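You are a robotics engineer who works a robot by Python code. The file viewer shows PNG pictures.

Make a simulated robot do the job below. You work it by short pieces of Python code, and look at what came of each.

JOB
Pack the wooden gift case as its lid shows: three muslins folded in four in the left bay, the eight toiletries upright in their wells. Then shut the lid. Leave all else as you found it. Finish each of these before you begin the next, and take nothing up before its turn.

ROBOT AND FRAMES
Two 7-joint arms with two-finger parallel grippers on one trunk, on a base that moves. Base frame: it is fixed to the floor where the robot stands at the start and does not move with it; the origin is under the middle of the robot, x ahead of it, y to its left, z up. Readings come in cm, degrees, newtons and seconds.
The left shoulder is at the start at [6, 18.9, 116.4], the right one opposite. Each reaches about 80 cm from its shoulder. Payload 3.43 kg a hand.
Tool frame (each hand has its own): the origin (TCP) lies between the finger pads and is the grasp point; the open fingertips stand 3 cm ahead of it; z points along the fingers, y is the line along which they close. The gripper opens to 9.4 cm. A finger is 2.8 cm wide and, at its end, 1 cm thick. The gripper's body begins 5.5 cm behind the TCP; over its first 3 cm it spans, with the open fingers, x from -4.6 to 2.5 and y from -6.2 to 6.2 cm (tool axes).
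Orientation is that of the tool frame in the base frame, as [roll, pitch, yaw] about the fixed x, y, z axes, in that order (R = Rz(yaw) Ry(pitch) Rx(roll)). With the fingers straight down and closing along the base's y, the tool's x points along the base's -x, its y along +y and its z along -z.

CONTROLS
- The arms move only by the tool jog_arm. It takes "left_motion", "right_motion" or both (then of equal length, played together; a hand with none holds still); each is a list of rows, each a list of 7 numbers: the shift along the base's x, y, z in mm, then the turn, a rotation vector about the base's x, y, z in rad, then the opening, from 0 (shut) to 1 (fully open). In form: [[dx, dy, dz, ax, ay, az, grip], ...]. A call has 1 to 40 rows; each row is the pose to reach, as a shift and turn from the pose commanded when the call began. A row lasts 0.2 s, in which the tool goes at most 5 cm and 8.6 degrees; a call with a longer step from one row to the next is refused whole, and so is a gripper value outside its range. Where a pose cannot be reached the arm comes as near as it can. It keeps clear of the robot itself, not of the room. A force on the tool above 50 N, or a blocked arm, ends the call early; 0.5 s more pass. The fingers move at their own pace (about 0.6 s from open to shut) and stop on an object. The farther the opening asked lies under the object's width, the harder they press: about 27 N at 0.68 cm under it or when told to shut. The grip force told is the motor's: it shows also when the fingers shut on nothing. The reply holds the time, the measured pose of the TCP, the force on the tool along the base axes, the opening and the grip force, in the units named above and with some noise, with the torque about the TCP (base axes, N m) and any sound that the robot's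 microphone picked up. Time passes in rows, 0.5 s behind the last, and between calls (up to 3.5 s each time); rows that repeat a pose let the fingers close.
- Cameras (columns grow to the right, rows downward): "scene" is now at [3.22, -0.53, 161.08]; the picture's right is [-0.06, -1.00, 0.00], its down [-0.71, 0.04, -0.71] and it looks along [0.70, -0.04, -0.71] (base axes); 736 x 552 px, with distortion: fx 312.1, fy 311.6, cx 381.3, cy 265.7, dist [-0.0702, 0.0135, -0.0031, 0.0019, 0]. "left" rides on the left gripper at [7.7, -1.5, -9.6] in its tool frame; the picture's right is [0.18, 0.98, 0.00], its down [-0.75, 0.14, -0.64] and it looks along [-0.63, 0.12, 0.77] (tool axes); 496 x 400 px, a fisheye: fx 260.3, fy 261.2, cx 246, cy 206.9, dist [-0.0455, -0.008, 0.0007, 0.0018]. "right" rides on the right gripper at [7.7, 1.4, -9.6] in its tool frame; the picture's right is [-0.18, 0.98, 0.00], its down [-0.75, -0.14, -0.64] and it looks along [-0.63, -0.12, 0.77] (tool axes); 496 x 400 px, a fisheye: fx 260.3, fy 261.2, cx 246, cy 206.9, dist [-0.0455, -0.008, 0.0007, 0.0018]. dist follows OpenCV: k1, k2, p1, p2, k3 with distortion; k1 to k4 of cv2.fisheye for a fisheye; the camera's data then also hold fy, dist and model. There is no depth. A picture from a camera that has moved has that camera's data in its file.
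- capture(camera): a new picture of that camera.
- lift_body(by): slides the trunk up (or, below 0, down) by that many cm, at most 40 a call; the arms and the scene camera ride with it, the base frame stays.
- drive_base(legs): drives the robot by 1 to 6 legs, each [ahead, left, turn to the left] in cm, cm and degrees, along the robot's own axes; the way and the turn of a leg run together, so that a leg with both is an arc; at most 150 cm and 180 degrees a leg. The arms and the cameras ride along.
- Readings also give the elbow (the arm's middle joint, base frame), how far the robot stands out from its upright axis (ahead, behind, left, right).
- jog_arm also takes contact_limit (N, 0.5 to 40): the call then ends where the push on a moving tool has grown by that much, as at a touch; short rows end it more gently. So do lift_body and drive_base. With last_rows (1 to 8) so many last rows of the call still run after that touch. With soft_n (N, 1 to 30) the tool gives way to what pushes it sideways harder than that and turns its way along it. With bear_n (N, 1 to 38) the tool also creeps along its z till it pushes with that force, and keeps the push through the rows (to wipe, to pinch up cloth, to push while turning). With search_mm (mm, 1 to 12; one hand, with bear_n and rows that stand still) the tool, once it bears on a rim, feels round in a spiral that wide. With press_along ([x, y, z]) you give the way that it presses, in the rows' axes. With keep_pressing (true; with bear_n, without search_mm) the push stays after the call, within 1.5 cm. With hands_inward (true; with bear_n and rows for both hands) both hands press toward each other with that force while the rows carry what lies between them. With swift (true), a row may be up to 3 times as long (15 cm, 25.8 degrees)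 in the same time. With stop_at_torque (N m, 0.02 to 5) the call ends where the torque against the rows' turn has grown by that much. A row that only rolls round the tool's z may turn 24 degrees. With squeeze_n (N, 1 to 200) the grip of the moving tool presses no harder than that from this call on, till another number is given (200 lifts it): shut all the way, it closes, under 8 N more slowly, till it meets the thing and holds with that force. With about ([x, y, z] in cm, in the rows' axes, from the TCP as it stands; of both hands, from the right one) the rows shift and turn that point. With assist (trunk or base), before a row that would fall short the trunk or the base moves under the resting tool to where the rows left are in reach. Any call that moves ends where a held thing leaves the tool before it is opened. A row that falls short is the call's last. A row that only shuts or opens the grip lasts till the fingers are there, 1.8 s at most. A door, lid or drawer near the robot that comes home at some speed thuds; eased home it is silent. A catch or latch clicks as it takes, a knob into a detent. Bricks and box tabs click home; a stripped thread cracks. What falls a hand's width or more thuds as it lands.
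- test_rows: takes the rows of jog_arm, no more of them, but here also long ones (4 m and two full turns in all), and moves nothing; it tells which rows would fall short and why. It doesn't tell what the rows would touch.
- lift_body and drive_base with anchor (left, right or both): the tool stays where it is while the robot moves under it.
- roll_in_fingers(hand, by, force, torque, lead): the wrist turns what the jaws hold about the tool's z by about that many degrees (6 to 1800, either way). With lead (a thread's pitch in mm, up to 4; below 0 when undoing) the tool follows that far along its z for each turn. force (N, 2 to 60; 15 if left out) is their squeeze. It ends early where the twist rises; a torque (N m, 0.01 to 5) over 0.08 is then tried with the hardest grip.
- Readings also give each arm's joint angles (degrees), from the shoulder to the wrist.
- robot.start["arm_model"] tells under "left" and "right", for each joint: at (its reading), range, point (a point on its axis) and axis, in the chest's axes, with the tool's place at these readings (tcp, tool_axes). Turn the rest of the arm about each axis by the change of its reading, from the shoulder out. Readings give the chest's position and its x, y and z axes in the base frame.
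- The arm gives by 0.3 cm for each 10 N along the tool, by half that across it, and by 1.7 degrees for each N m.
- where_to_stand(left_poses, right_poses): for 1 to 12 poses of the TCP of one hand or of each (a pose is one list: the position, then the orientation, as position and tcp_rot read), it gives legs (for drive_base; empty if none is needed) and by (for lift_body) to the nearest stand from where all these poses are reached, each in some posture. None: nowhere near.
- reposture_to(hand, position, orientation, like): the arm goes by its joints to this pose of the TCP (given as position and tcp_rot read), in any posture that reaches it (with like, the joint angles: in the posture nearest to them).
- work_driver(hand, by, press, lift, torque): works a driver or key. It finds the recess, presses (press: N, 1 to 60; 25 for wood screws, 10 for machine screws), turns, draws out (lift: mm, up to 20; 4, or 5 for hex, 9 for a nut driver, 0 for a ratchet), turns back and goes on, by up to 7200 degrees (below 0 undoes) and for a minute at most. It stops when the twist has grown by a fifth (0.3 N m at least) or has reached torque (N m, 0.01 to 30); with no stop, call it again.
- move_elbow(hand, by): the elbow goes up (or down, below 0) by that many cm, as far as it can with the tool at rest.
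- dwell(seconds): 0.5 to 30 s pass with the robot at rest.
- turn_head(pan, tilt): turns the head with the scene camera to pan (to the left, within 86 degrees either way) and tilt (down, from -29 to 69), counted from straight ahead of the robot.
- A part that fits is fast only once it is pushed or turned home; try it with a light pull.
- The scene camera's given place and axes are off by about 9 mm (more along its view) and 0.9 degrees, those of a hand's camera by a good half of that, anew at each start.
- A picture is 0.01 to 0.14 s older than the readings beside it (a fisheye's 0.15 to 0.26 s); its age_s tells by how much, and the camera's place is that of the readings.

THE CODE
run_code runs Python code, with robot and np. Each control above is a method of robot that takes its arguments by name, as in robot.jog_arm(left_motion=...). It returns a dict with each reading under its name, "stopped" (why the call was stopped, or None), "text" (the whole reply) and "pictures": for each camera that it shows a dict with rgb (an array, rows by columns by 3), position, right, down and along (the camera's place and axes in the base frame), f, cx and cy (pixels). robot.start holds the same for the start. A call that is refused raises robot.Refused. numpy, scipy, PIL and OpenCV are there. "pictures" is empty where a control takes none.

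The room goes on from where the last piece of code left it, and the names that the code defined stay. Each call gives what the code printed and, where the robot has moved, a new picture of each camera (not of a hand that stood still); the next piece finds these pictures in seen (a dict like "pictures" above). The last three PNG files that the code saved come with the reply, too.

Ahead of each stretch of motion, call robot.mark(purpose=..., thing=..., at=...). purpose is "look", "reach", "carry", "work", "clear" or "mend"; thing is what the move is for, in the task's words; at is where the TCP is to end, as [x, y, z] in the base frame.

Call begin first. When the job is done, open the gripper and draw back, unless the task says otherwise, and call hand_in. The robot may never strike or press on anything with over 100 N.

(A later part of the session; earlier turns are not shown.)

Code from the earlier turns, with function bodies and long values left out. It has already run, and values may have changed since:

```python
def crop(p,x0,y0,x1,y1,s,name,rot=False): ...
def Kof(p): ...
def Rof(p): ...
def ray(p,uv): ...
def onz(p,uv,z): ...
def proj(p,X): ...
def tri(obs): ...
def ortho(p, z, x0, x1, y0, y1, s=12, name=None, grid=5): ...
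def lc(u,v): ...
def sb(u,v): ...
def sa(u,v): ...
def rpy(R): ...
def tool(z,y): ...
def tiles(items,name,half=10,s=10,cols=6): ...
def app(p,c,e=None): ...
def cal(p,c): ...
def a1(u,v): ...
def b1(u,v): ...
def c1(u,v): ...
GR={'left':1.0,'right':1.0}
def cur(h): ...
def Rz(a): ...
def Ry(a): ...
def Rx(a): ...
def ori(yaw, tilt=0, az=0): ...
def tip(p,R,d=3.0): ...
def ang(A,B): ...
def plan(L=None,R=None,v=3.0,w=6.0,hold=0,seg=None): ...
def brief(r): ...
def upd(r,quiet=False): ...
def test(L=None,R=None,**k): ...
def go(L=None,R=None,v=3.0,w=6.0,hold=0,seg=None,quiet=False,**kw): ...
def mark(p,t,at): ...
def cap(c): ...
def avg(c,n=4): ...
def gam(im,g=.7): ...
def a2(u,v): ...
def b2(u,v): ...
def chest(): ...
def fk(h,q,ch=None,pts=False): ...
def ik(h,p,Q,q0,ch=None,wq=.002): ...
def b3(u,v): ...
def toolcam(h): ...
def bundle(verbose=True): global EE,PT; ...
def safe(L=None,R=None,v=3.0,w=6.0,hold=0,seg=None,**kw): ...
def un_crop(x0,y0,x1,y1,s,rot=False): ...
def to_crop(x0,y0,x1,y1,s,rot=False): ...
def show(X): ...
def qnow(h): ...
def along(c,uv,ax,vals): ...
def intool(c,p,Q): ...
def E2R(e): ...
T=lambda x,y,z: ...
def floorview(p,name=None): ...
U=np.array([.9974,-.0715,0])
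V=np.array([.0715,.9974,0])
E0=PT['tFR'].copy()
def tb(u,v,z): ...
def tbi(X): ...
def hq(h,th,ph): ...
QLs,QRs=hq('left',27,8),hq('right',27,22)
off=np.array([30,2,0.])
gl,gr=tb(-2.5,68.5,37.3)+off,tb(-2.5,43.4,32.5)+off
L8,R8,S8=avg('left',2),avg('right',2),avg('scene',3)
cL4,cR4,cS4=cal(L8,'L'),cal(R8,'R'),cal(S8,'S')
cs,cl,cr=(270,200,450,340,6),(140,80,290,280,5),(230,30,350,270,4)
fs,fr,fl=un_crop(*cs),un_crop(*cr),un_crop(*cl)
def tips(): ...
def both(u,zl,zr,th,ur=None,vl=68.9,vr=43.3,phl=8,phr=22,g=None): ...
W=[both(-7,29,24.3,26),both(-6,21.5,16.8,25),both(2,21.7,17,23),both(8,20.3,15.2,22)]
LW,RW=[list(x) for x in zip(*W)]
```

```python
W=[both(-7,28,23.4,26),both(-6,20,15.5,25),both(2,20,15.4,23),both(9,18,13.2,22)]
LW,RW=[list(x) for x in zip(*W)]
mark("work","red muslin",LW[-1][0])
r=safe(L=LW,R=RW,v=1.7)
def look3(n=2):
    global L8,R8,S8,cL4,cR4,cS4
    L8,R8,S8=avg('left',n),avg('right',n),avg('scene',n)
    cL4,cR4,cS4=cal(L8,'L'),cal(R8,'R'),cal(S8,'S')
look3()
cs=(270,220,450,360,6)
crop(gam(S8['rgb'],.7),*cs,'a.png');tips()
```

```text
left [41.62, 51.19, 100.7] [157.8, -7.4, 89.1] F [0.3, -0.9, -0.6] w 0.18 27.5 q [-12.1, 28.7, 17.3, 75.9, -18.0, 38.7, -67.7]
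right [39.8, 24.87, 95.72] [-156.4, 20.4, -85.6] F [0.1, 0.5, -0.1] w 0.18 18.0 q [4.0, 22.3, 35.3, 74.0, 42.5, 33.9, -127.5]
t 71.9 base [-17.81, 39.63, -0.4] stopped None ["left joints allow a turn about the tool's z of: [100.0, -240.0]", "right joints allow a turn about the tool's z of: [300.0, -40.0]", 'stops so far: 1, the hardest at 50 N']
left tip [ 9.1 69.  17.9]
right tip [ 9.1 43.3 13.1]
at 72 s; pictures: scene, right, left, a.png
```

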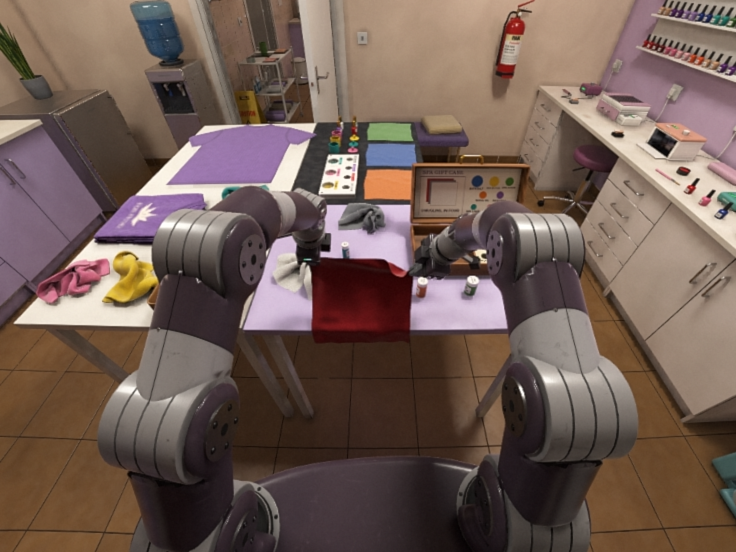

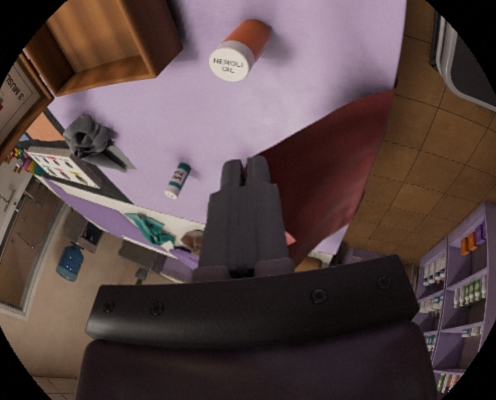

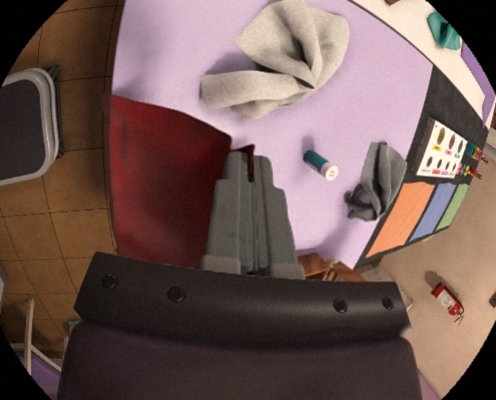

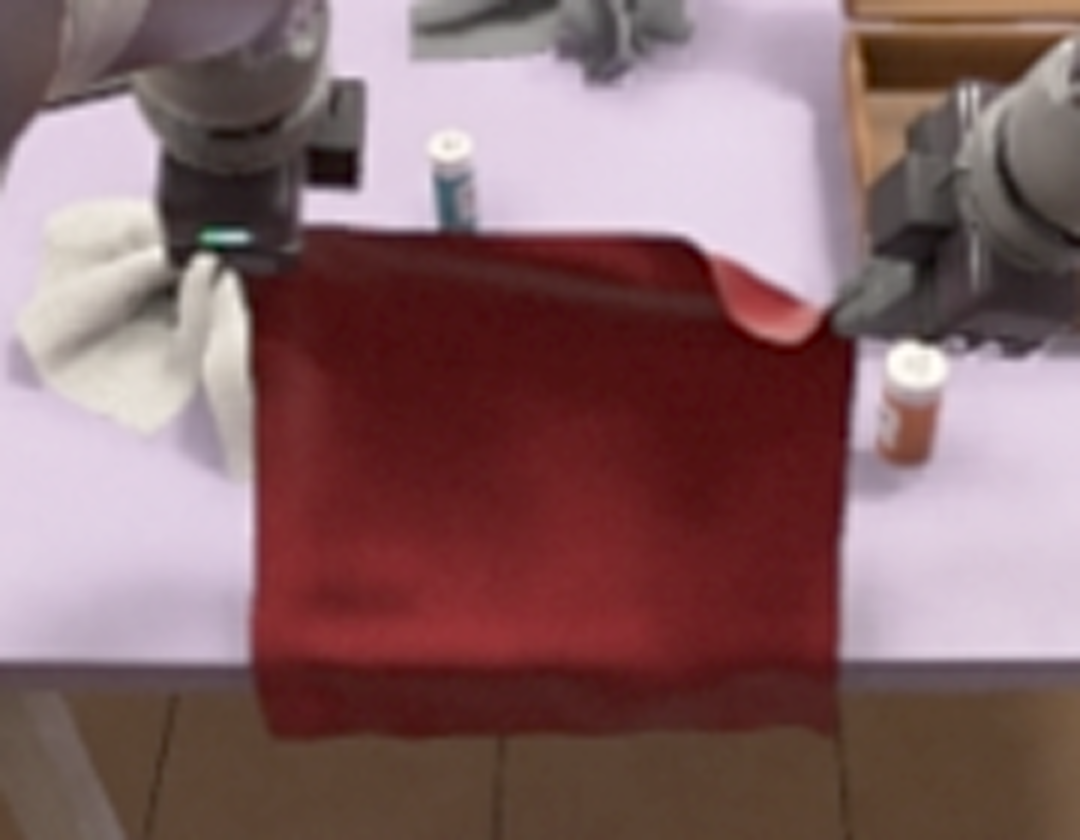

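```python
fs,ts=un_crop(*cs),to_crop(*cs)
def onplane(c,uv,axis,val):
    n={'u':U,'v':V}[axis];d=ray(c,uv)[0];o=c['position']
    return tbi(o+d*((val-(o-E0)@n)/(d@n)))
print('edge',tbi(onz(cS4,fs(150,662),80)),tbi(onz(cS4,fs(950,662),80)))
print('bottom',[onplane(cS4,fs(*a),'u',-1.0) for a in ((272,738),(550,738),(835,735))])
print('L side',[onplane(cL4,a,'v',70.5) for a in ((110,95),(130,98),(160,106),(185,114),(210,124),(231,137))])
print('R side',[onplane(cR4,a,'v',43.2) for a in ((394,90),(370,95),(345,105),(320,119),(290,136),(262,153))])
print('S left',[onplane(cS4,fs(*a),'v',70.5) for a in ((252,660),)],tbi(onz(cS4,fs(252,660),80.3)),tbi(onz(cS4,fs(840,660),80.3)))
```

```text
edge [-0.1 75.3  0. ] [-0.2 38.7  0. ]
bottom [array([-1. , 70.3, -5.2]), array([-1. , 57.1, -5.1]), array([-1. , 43.7, -5. ])]
L side [array([ 0.2, 70.5,  1.5]), array([ 2.5, 70.5,  4.1]), array([ 5.1, 70.5,  8.3]), array([ 6.7, 70.5, 11.2]), array([ 7.9, 70.5, 13.9]), array([ 8.4, 70.5, 16.6])]
R side [array([-0.1, 43.2,  2.2]), array([ 2. , 43.2,  3.7]), array([ 4. , 43.2,  5.6]), array([ 5.6, 43.2,  7.6]), array([ 7.2, 43.2,  9.6]), array([ 8.6, 43.2, 11.3])]
S left [array([-0.2, 70.5,  0.3])] [-0.2 70.5  0.3] [-0.3 43.8  0.3]
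at 72 s; pictures: none, as the robot has not moved
```

```python
kw=dict(vl=68.2,vr=42.7)
W=[both(15,15.6,10.8,24,ur=14.2,**kw),both(12.5,13.6,9,24,ur=12.3,**kw)]
LW,RW=[list(x) for x in zip(*W)]
mark("work","red muslin",LW[-1][0])
r=safe(L=LW,R=RW,v=1.5)
look3();crop(gam(S8['rgb'],.7),*cs,'a.png');tips()
```

```text
left [44.91, 50.23, 96.27] [155.9, -7.3, 89.1] F [0.4, -0.3, -0.4] w 0.18 27.3 q [-12.4, 37.6, 17.7, 68.9, -20.3, 34.9, -65.1]
right [42.88, 24.12, 91.48] [-154.5, 20.2, -84.7] F [0.1, 0.6, -0.1] w 0.18 17.6 q [4.7, 31.5, 36.0, 65.3, 46.2, 32.2, -132.5]
t 74.0 base [-17.81, 39.63, -0.4] stopped None ["left joints allow a turn about the tool's z of: [100.0, -240.0]", "right joints allow a turn about the tool's z of: [310.0, -50.0]", 'stops so far: 1, the hardest at 50 N']
left tip [12.5 68.2 13.6]
right tip [12.3 42.8  8.9]
at 74 s; pictures: scene, right, left, a.png
```

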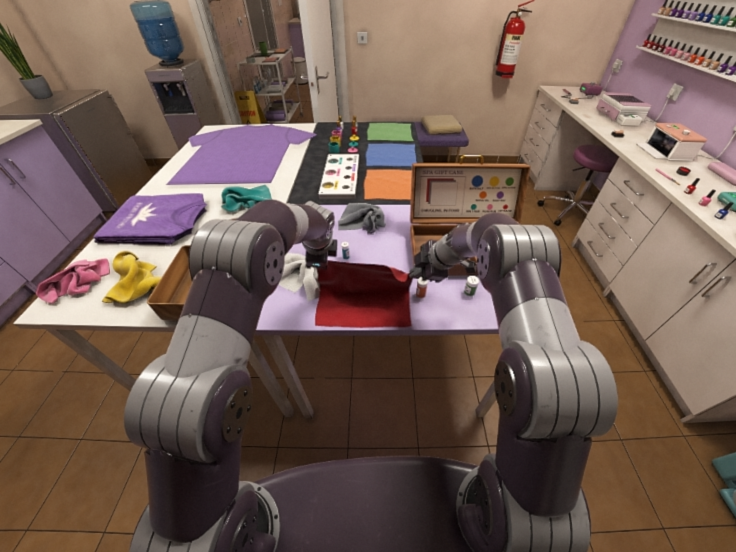

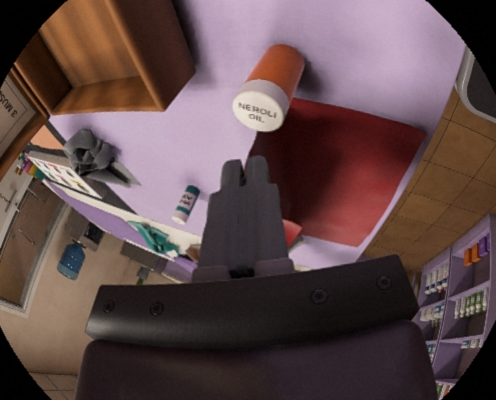

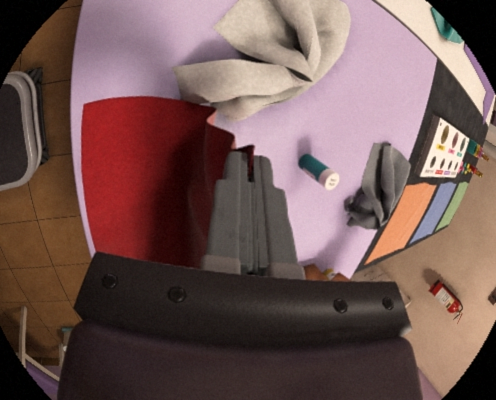

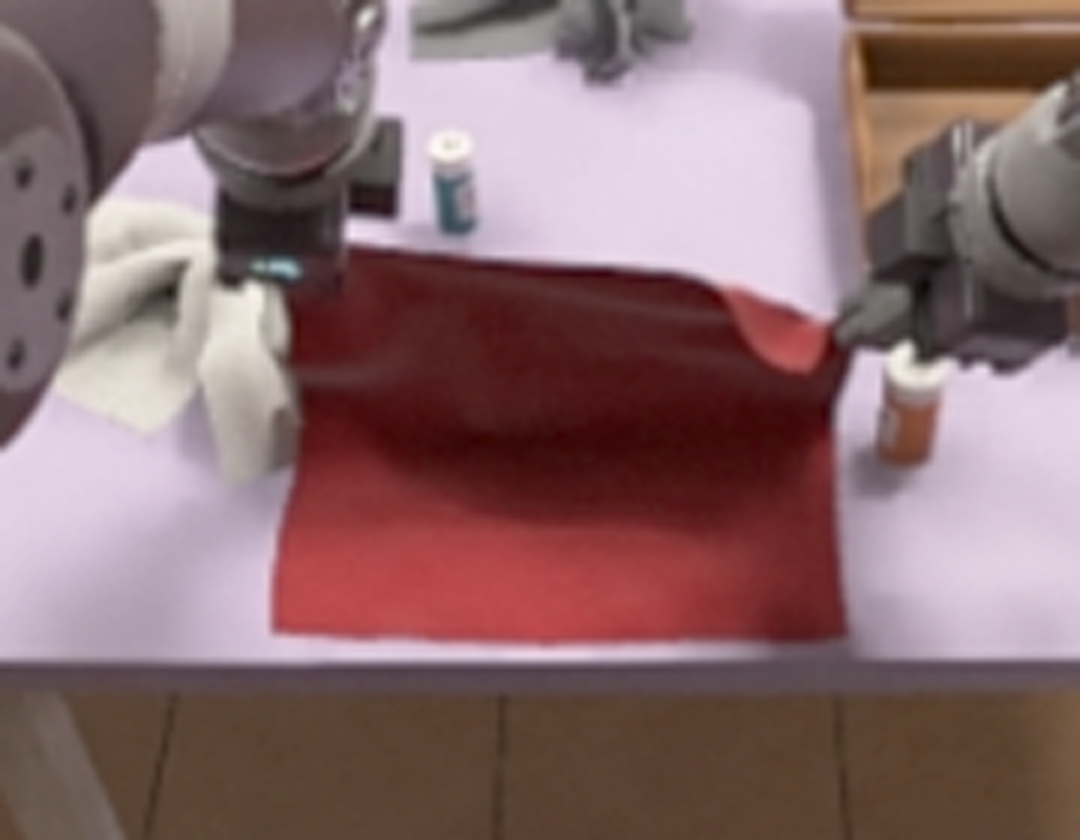

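```python
look3(5)
print([tbi(onz(cS4,fs(*a),80.2)) for a in ((272,632),(550,643),(848,637))])
print('L',tbi(onz(cL4,(83,104),80.2)),'R',tbi(onz(cR4,(427,132),80.2)),tbi(onz(cR4,(359,246),80.2)))
crop(gam(S8['rgb'],.55),370,250,430,300,18,'a.png');crop(gam(R8['rgb'],.55),200,120,340,280,6,'b.png')
```

```text
[array([ 1.4, 69.8,  0.2]), array([ 0.8, 57. ,  0.2]), array([ 1.1, 43.3,  0.2])]
L [ 1.6 69.6  0.2] R [ 0.2 44.   0.2] [ 0.4 70.9  0.2]
at 74 s; pictures: a.png, b.png
```

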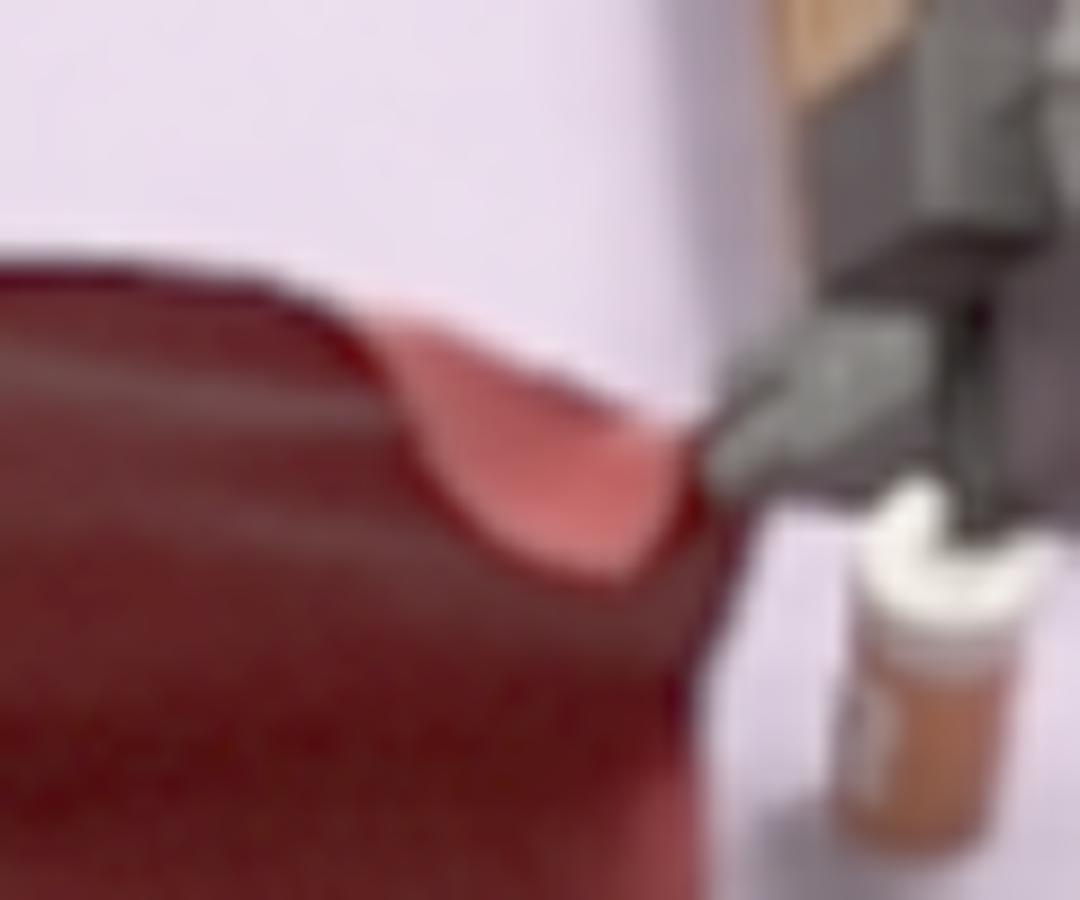

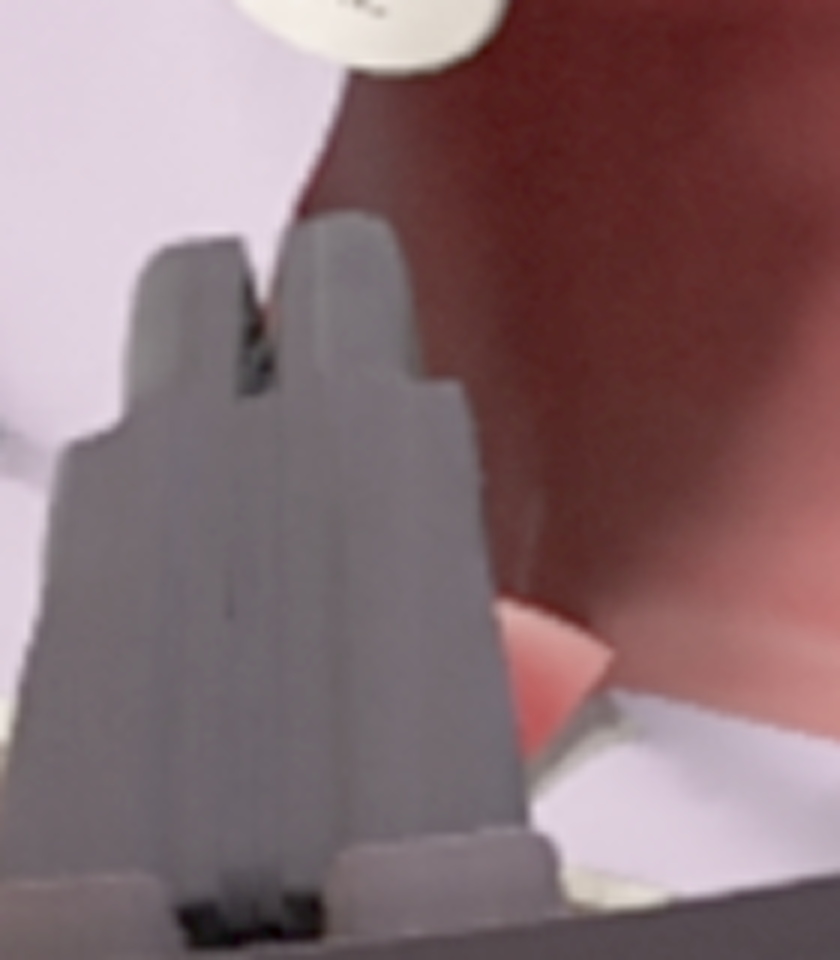

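```python
kw=dict(vl=68.3,vr=43.1)
W=[both(9.2,10,6.0,25,ur=10,**kw),both(5.7,5.5,3.7,27,ur=7.6,**kw),both(3.6,2.3,2.4,28,ur=6,**kw)]
LW,RW=[list(x) for x in zip(*W)]
mark("work","red muslin",LW[-1][0])
r=safe(L=LW,R=RW,v=1.6)
look3();crop(gam(S8['rgb'],.7),*cs,'a.png');tips()
```

```text
left [35.81, 50.95, 85.01] [151.8, -7.1, 89.3] F [0.3, -0.3, -0.8] w 0.18 26.9 q [-14.6, 17.8, 56.3, 72.6, -62.2, 14.6, -19.0]
right [36.5, 24.94, 84.94] [-150.5, 19.2, -83.4] F [-0.2, 0.2, -0.3] w 0.18 16.9 q [4.3, 15.6, 65.6, 63.5, 71.8, 23.4, -160.9]
t 77.0 base [-17.81, 39.63, -0.4] stopped None ["left joints allow a turn about the tool's z of: [200.0, -220.0]", "right joints allow a turn about the tool's z of: [360.0, -30.0]", 'stops so far: 1, the hardest at 50 N']
left tip [ 3.6 68.3  2.4]
right tip [ 6.  43.1  2.5]
at 77 s; pictures: scene, right, left, a.png
```

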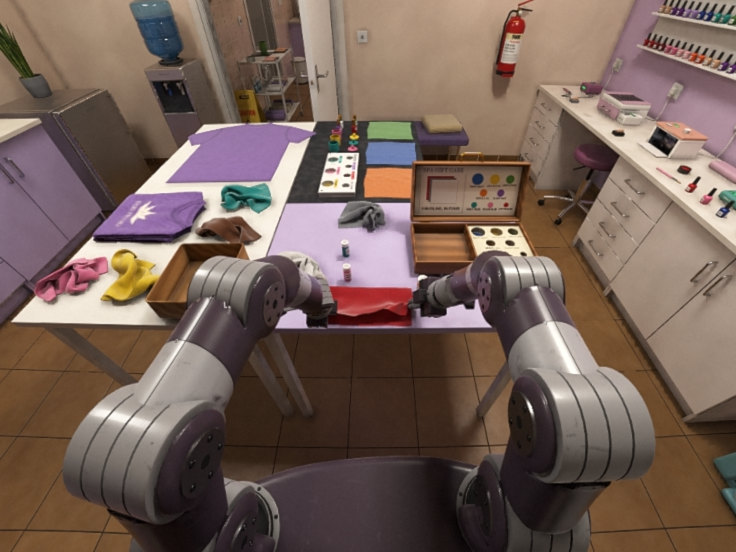

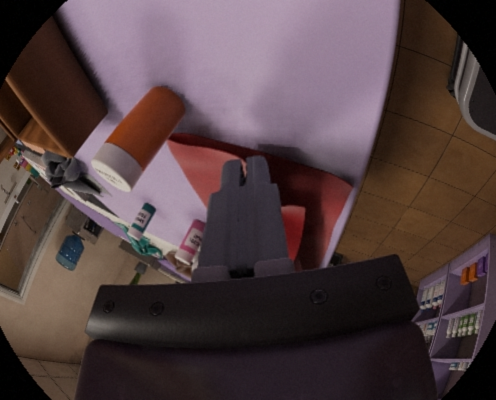

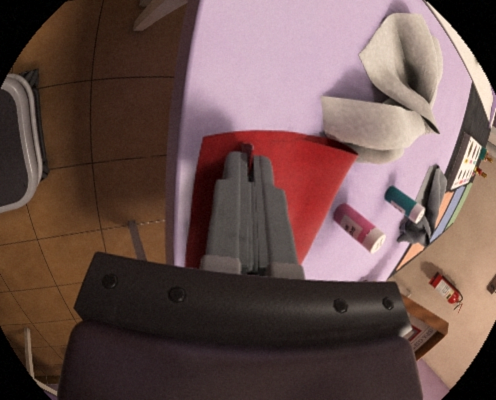

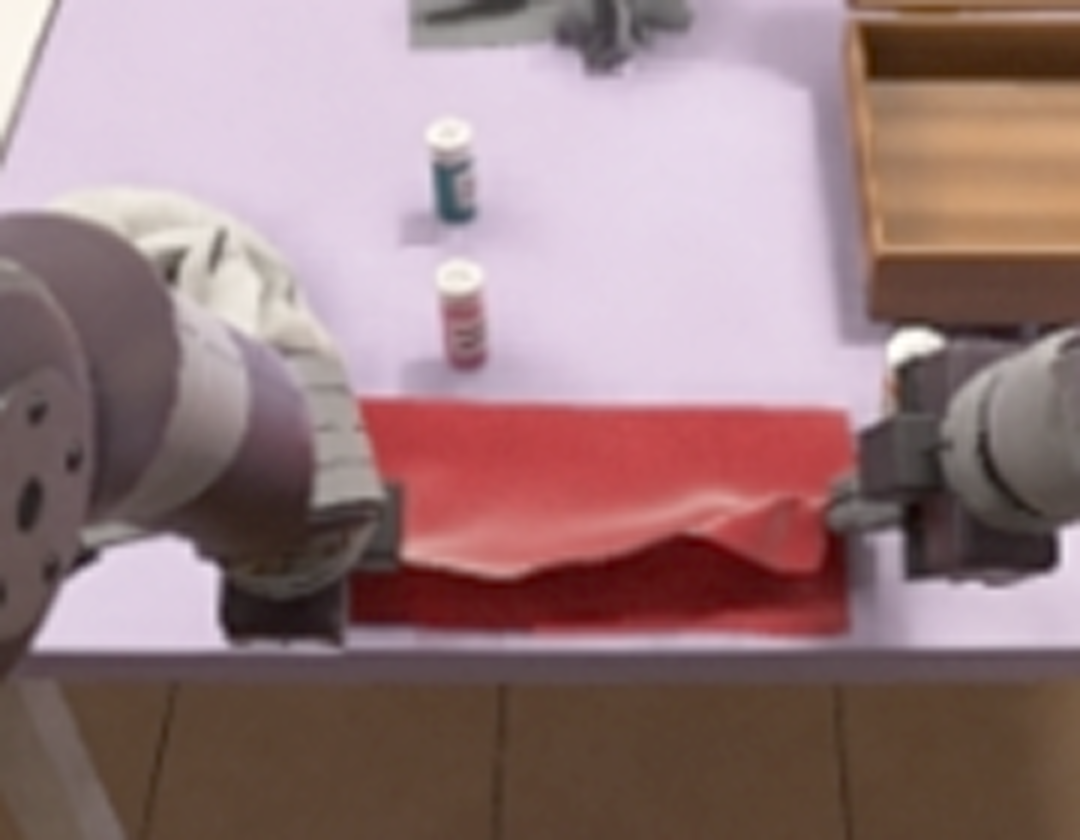

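```python
print('S fold',[tbi(onz(cS4,fs(*a),80.6)) for a in ((365,398),(600,405),(846,410))],'bottom',[tbi(onz(cS4,fs(*a),80.2)) for a in ((360,622),(600,632),(848,630))])
print('L fold',tbi(onz(cL4,(358,153),80.6)),'corner',tbi(onz(cL4,(202,137),80.2)))
print('R fold',tbi(onz(cR4,(166,139),80.6)),'corner',tbi(onz(cR4,(352,185),80.2)))
X,e=tri([(cS4,fs(818,572)),(cR4,(305,207))]);print('P',tbi(X),e)
```

```text
S fold [array([14.6, 66.7,  0.6]), array([14.1, 54.9,  0.6]), array([13.7, 42.5,  0.6])] bottom [array([ 1.4, 65.6,  0.2]), array([ 0.8, 54.7,  0.2]), array([ 0.8, 43.4,  0.2])]
L fold [16.9 68.7  0.6] corner [ 1.6 69.6  0.2]
R fold [13.6 43.6  0.6] corner [ 0.  44.3  0.2]
P [ 2.5 44.8  2.4] [array([0. , 0.2]), array([-0.7,  0.3])]
at 77 s; pictures: none, as the robot has not moved
```

```python
pl,Ql=cur('left');p,Q=cur('right')
mark("clear","red muslin",pl+[-5,3,10])
LW=[(pl,Ql,.26),(pl-2.5*Ql[:,2]+[-1.2,.8,-.5],Ql,.36),(pl+[-5,3,10],Ql,.4)]
RW=[(p,Q,.26),(p-2.5*Q[:,2]+[-.3,-1.2,-.3],Q,.36),(p+[-5,-4,10],Q,.4)]
r=safe(L=LW,R=RW,seg=[2.5,2,4])
look3();crop(gam(S8['rgb'],.7),*cs,'a.png');tips()
```

```text
left [30.87, 53.99, 94.93] [151.8, -7.0, 89.8] F [0.3, -0.1, -0.4] w 3.81 0.1 q [-11.8, 3.1, 41.1, 99.0, -50.0, 15.4, -33.6]
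right [31.45, 20.91, 94.89] [-150.2, 19.3, -83.4] F [-0.2, 0.0, -0.1] w 3.57 0.0 q [11.7, -7.1, 65.1, 78.4, 55.9, 31.3, -149.5]
t 79.8 base [-17.81, 39.63, -0.4] stopped None ["left joints allow a turn about the tool's z of: [170.0, -230.0]", "right joints allow a turn about the tool's z of: [350.0, -30.0]", 'stops so far: 1, the hardest at 50 N']
left tip [-1.6 71.  12.3]
right tip [ 1.3 38.7 12.4]
at 80 s; pictures: scene, right, left, a.png
```

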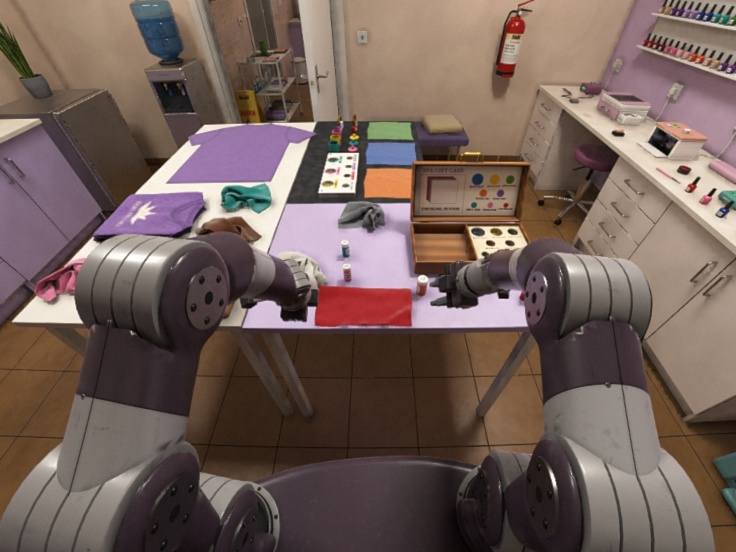

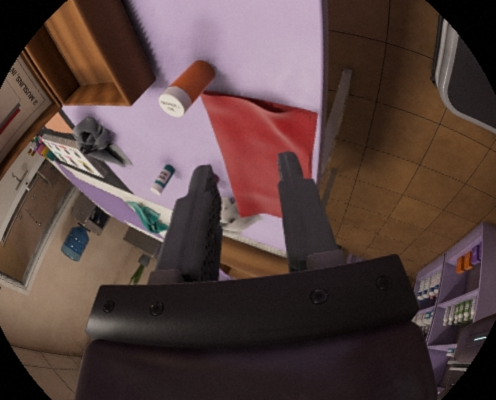

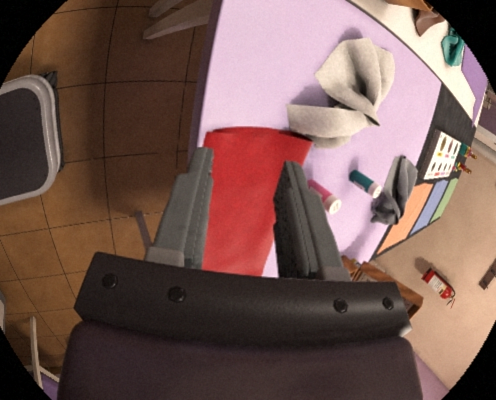

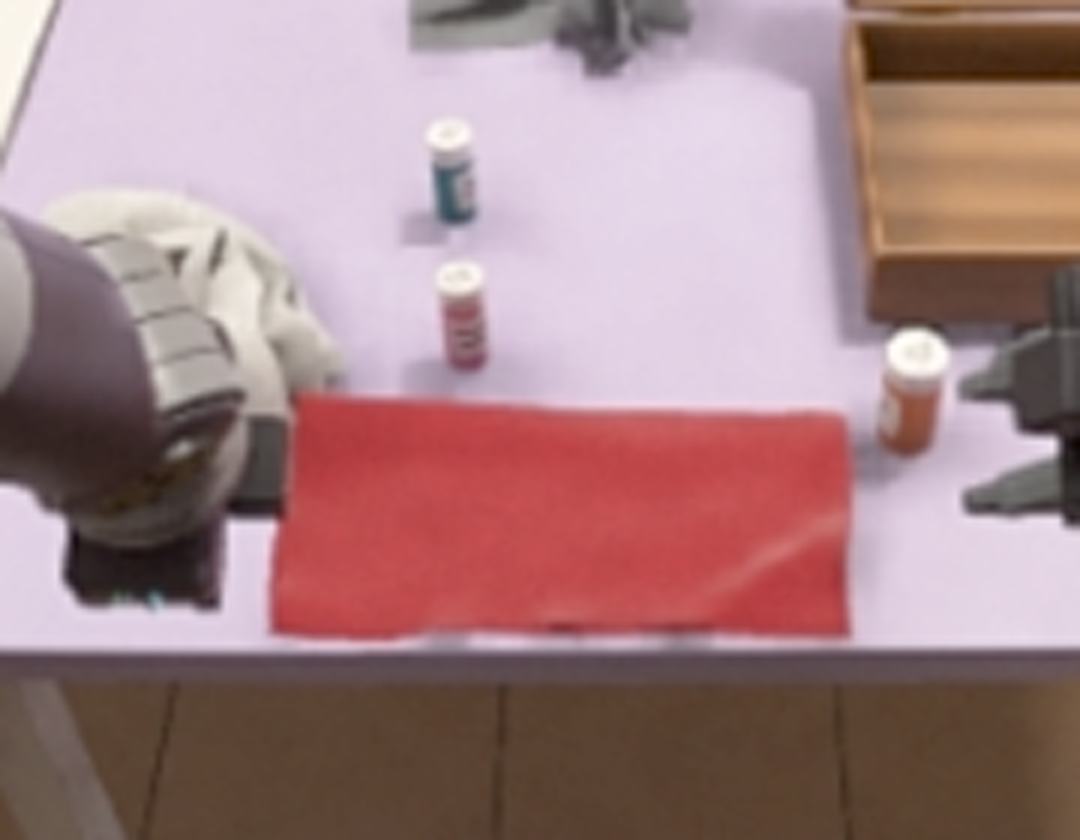

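```python
def corners(c,uvs,z=80.3): return [tbi(onz(c,fs(*a),z)) for a in uvs]
print(corners(cS4,[(272,634),(297,393),(848,415),(851,637)]))
QV=ori(-4.1)
mark("reach","red muslin",tip(tb(6.5,68.5,5),QV))
upd(robot.drive_base(legs=[[18,0,0]]))
r=safe(L=[(tip(tb(10,70,11),ori(-45,12)),ori(-45,12),.42),(tip(tb(6.5,68.5,4.5),QV),QV,.42)],R=[(tip(tb(12,31,14),ori(40,12)),ori(40,12),.42),(tip(tb(6.5,25,14),QV),QV,.45)],w=7)
look3();tips()
ortho(cL4,80.3,28,56,38,62,36,'a.png',grid=2);
```

```text
[array([ 0.7, 69.6,  0.3]), array([15.2, 70.3,  0.3]), array([13.7, 42.4,  0.3]), array([ 0.4, 43.3,  0.3])]
left [48.82, 53.83, 95.04] [151.8, -7.0, 89.8] F [0.2, 0.1, -0.5] w 3.81 0.0 q [-11.9, 2.8, 41.2, 99.1, -50.0, 15.5, -33.5]
right [49.47, 20.77, 94.94] [-150.2, 19.3, -83.4] F [-0.3, 0.0, -0.4] w 3.57 0.0 q [11.7, -7.2, 65.1, 78.4, 56.0, 31.3, -149.6]
t 81.9 base [0.35, 39.74, -0.2] stopped None ['stops so far: 1, the hardest at 50 N']
left [40.22, 51.3, 87.44] [-179.9, 0.2, 175.9] F [0.2, -0.1, -0.1] w 3.81 0.1 q [-12.1, 15.8, 34.7, 102.1, 0.1, 27.1, 8.3]
right [37.15, 7.9, 97.03] [-180.0, -0.2, 175.9] F [-0.1, 0.1, 0.1] w 4.17 0.0 q [22.6, 1.5, 33.0, 101.6, -0.1, 44.0, -18.9]
t 85.6 base [0.35, 39.74, -0.2] stopped None ["left joints allow a turn about the tool's z of: [180.0, -160.0]", "right joints allow a turn about the tool's z of: [190.0, -150.0]", 'stops so far: 1, the hardest at 50 N']
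left tip [ 6.6 68.5  4.4]
right tip [ 6.6 25.  14. ]
at 86 s; pictures: scene, right, left, a.png
```

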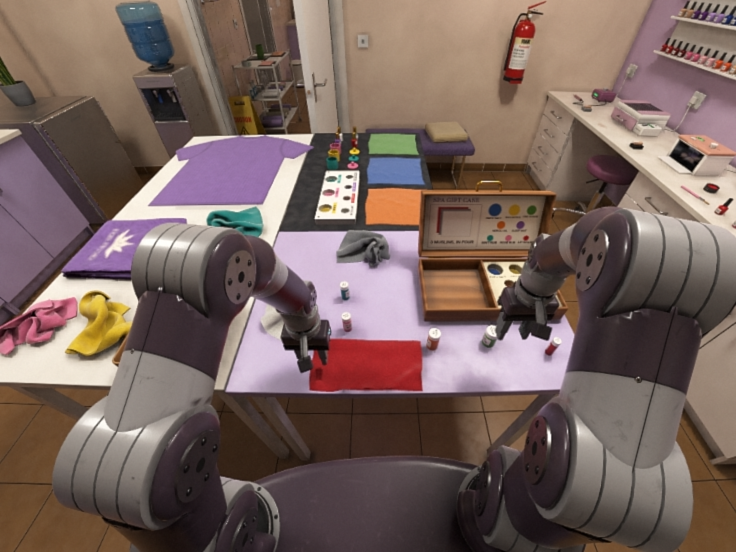

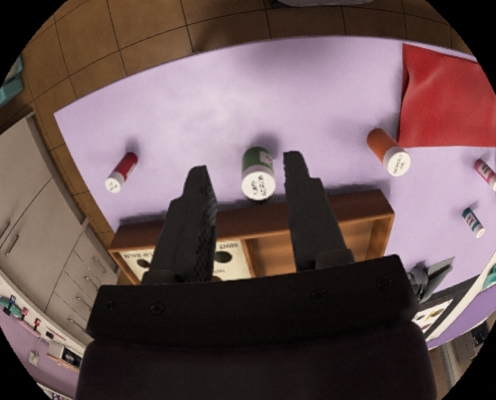

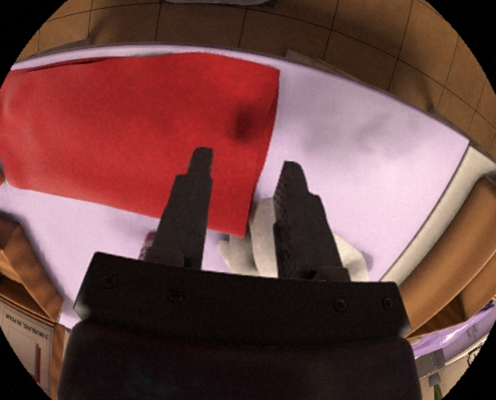

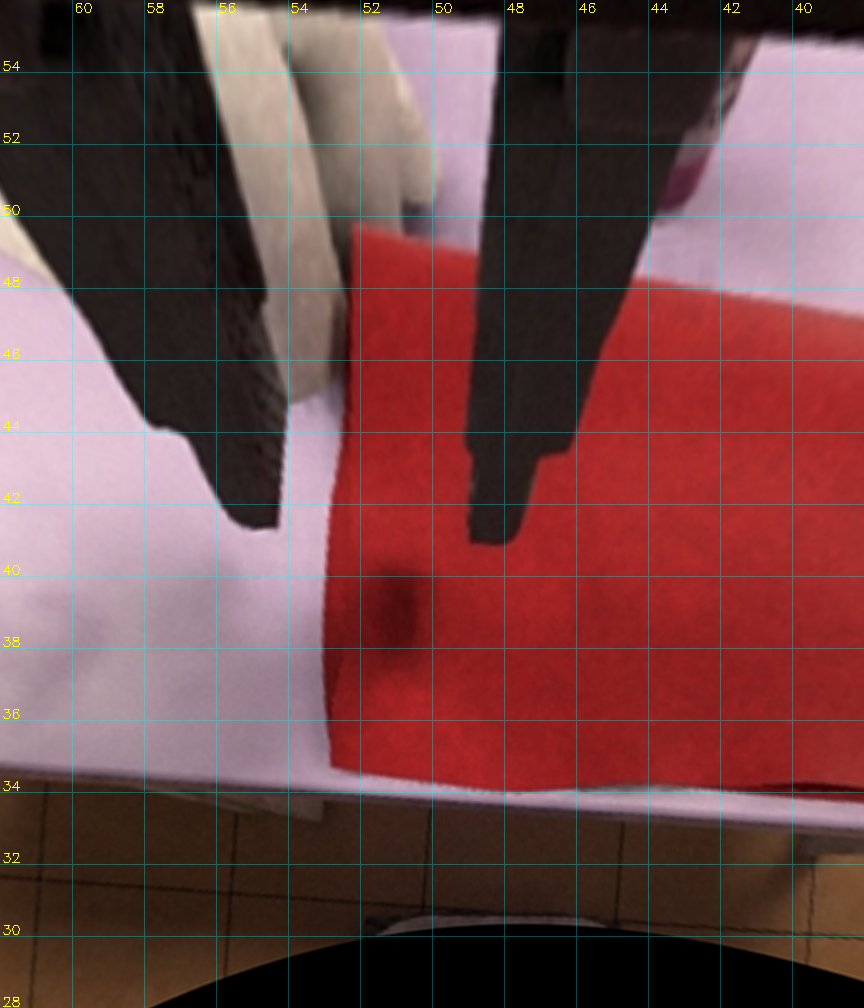

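```python
pg=np.array([40.6,51.7,83.9])
mark("reach","red muslin",pg-[0,0,.8])
safe(L=[(pg,QV,.48)],v=1.8,quiet=True)
r=robot.jog_arm(left_motion=[[0,0,0,0,0,0,.48]]*5,bear_n=4);upd(r)
look3(1);crop(gam(L8['rgb'],.6),150,60,370,280,4,'a.png')
```

```text
left [40.57, 51.69, 83.32] [-179.9, -0.4, 175.9] F [0.2, -0.4, 0.9] w 4.44 0.3 q [-11.3, 22.0, 37.1, 98.7, 0.4, 22.5, 7.2]
right [37.14, 7.89, 97.03] [-180.0, -0.2, 176.0] F [-0.2, 0.0, -0.2] w 4.17 0.1 q [22.6, 1.5, 33.1, 101.6, -0.1, 44.0, -19.0]
t 88.0 base [0.35, 39.74, -0.2] stopped None ["left joints allow a turn about the tool's z of: [180.0, -160.0]", 'stops so far: 1, the hardest at 50 N']
at 88 s; pictures: scene, left, a.png
```

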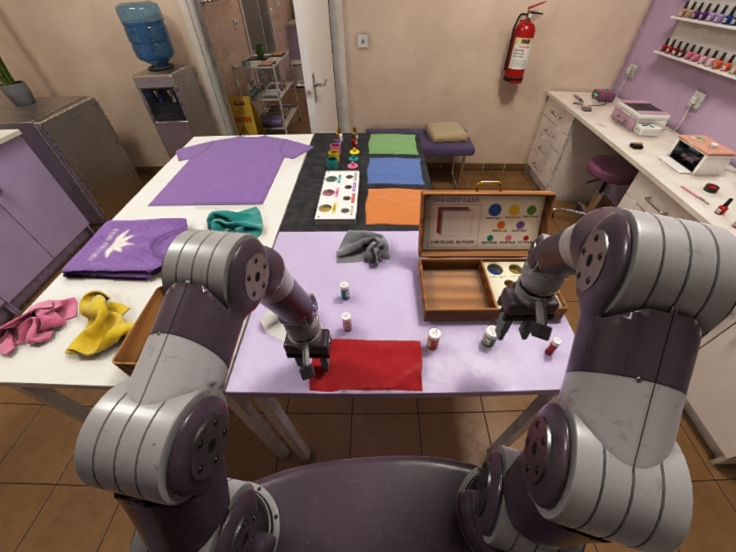

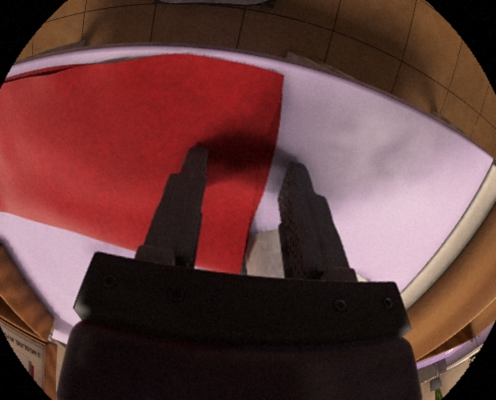

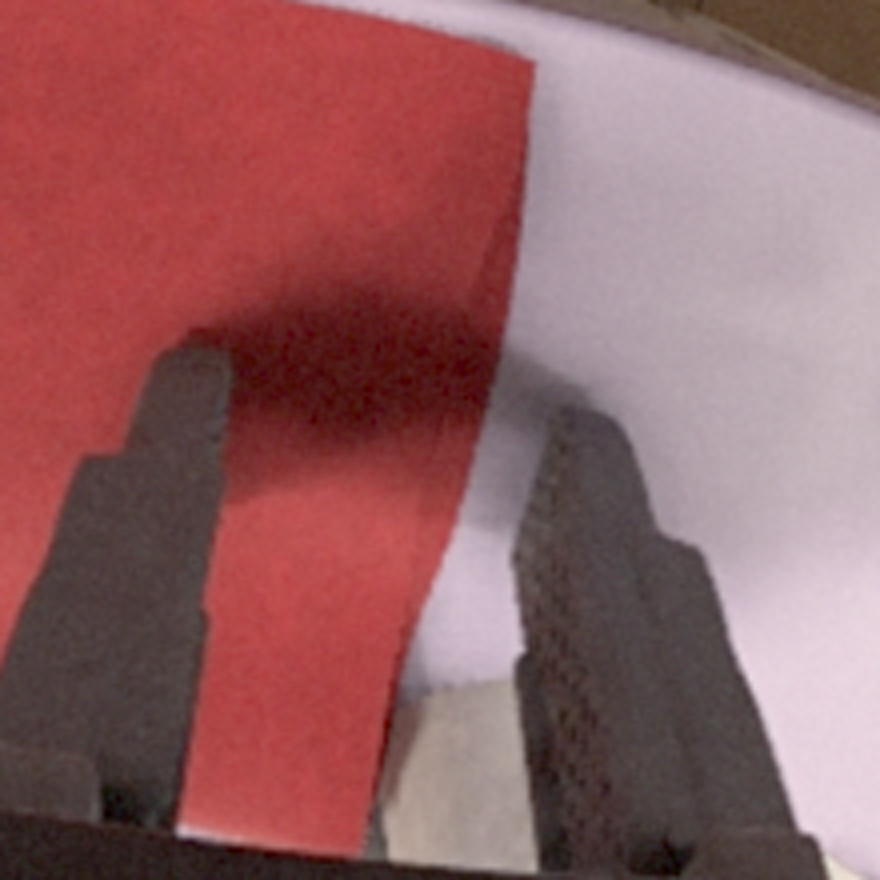

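```python
def pinch(h,d,w0,n=4,bear=4,pre=3):
    # d: unit vector (base) from the outer to the inner finger; the hand shifts by half the opening so the inner finger stays
    d=np.array(d,float);s=(w0*9.4-.3)/2*10
    rows=[[0,0,0,0,0,0,w0]]*pre
    for i in range(1,n+3):
        f=min(i/n,1);g=max(w0*(1-(i-1)/n),0)
        rows.append([*(d*s*f).round(2).tolist(),0,0,0,round(g,3)])
    r=robot.jog_arm(**{h+'_motion':rows},bear_n=bear);GR[h]=0.;return upd(r)
mark("work","red muslin",cur('left')[0]+[0,-2,0])
r=pinch('left',-V,.48)
look3(1);crop(gam(L8['rgb'],.6),150,60,370,280,4,'a.png')
```

```text
left [40.47, 49.53, 83.31] [179.9, -0.1, 175.9] F [-0.5, -0.3, 3.4] w 0.18 27.1 q [-14.8, 22.6, 36.8, 97.9, -0.2, 22.8, 11.4]
right [37.09, 7.83, 97.01] [-180.0, -0.2, 176.0] F [0.1, 0.1, 0.0] w 4.17 0.0 q [22.6, 1.6, 33.0, 101.5, -0.1, 44.0, -19.0]
t 90.6 base [0.35, 39.74, -0.2] stopped None ["left joints allow a turn about the tool's z of: [180.0, -160.0]", 'stops so far: 1, the hardest at 50 N']
at 91 s; pictures: scene, left, a.png
```

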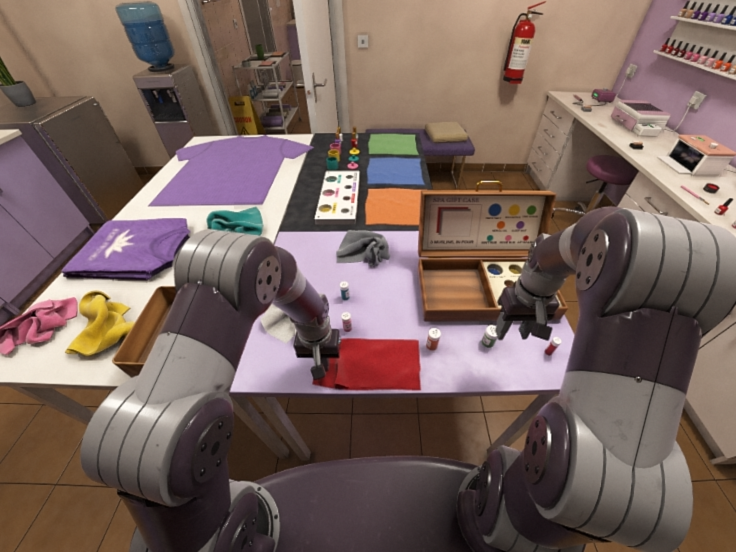

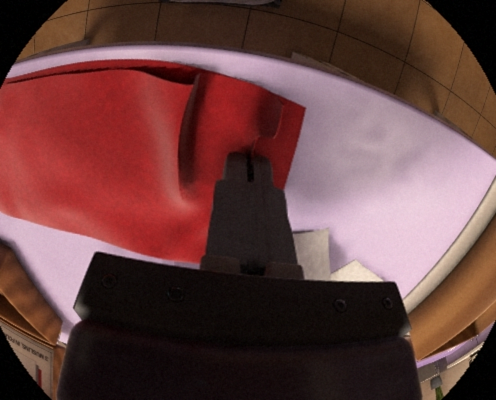

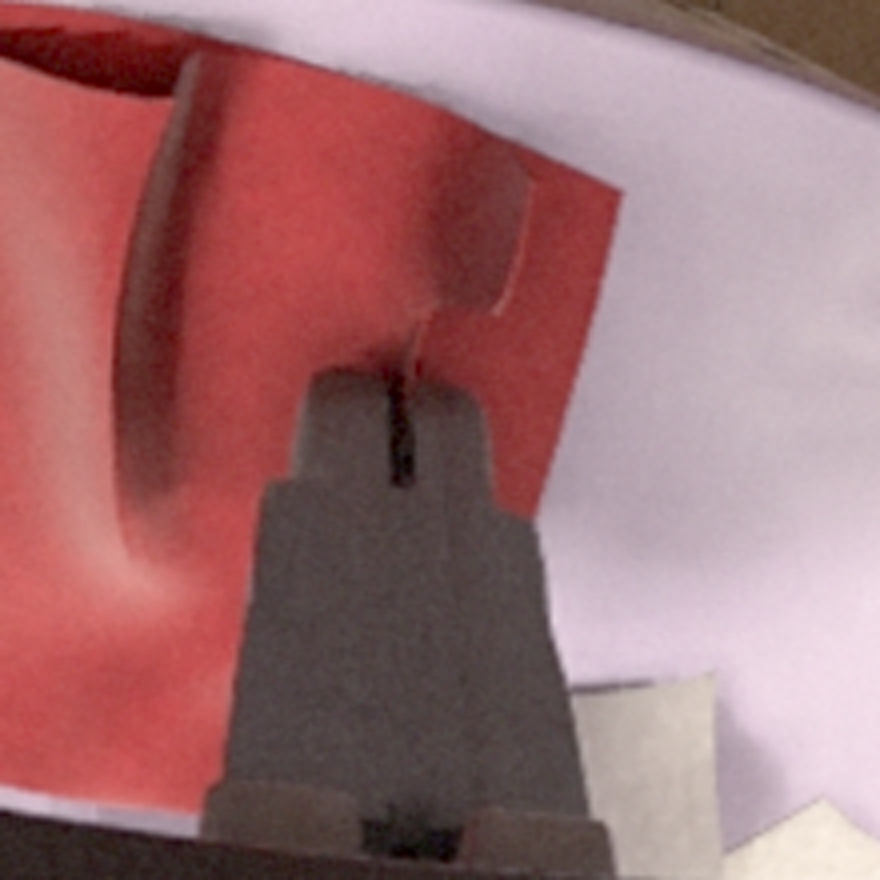

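```python
p,Q=cur('left')
mark("mend","red muslin",p+[0,2,2])
r=safe(L=[(p+[0,0,1],Q),(p+[-.2,2.2,2],Q)],v=1.2)
look3(1);crop(gam(L8['rgb'],.6),100,40,370,280,4,'a.png');crop(gam(R8['rgb'],.6),380,30,496,170,6,'b.png')
```

```text
left [40.22, 51.72, 85.16] [179.8, -0.2, 176.0] F [0.1, -0.3, -0.1] w 0.18 26.8 q [-11.5, 18.9, 36.2, 100.7, -0.4, 24.3, 8.2]
right [37.11, 7.86, 97.02] [-180.0, -0.2, 176.0] F [0.0, 0.3, -0.1] w 4.17 0.1 q [22.7, 1.5, 33.0, 101.6, -0.1, 44.0, -19.1]
t 92.1 base [0.35, 39.74, -0.2] stopped None ["left joints allow a turn about the tool's z of: [180.0, -160.0]", 'stops so far: 1, the hardest at 50 N']
at 92 s; pictures: scene, left, a.png, b.png
```

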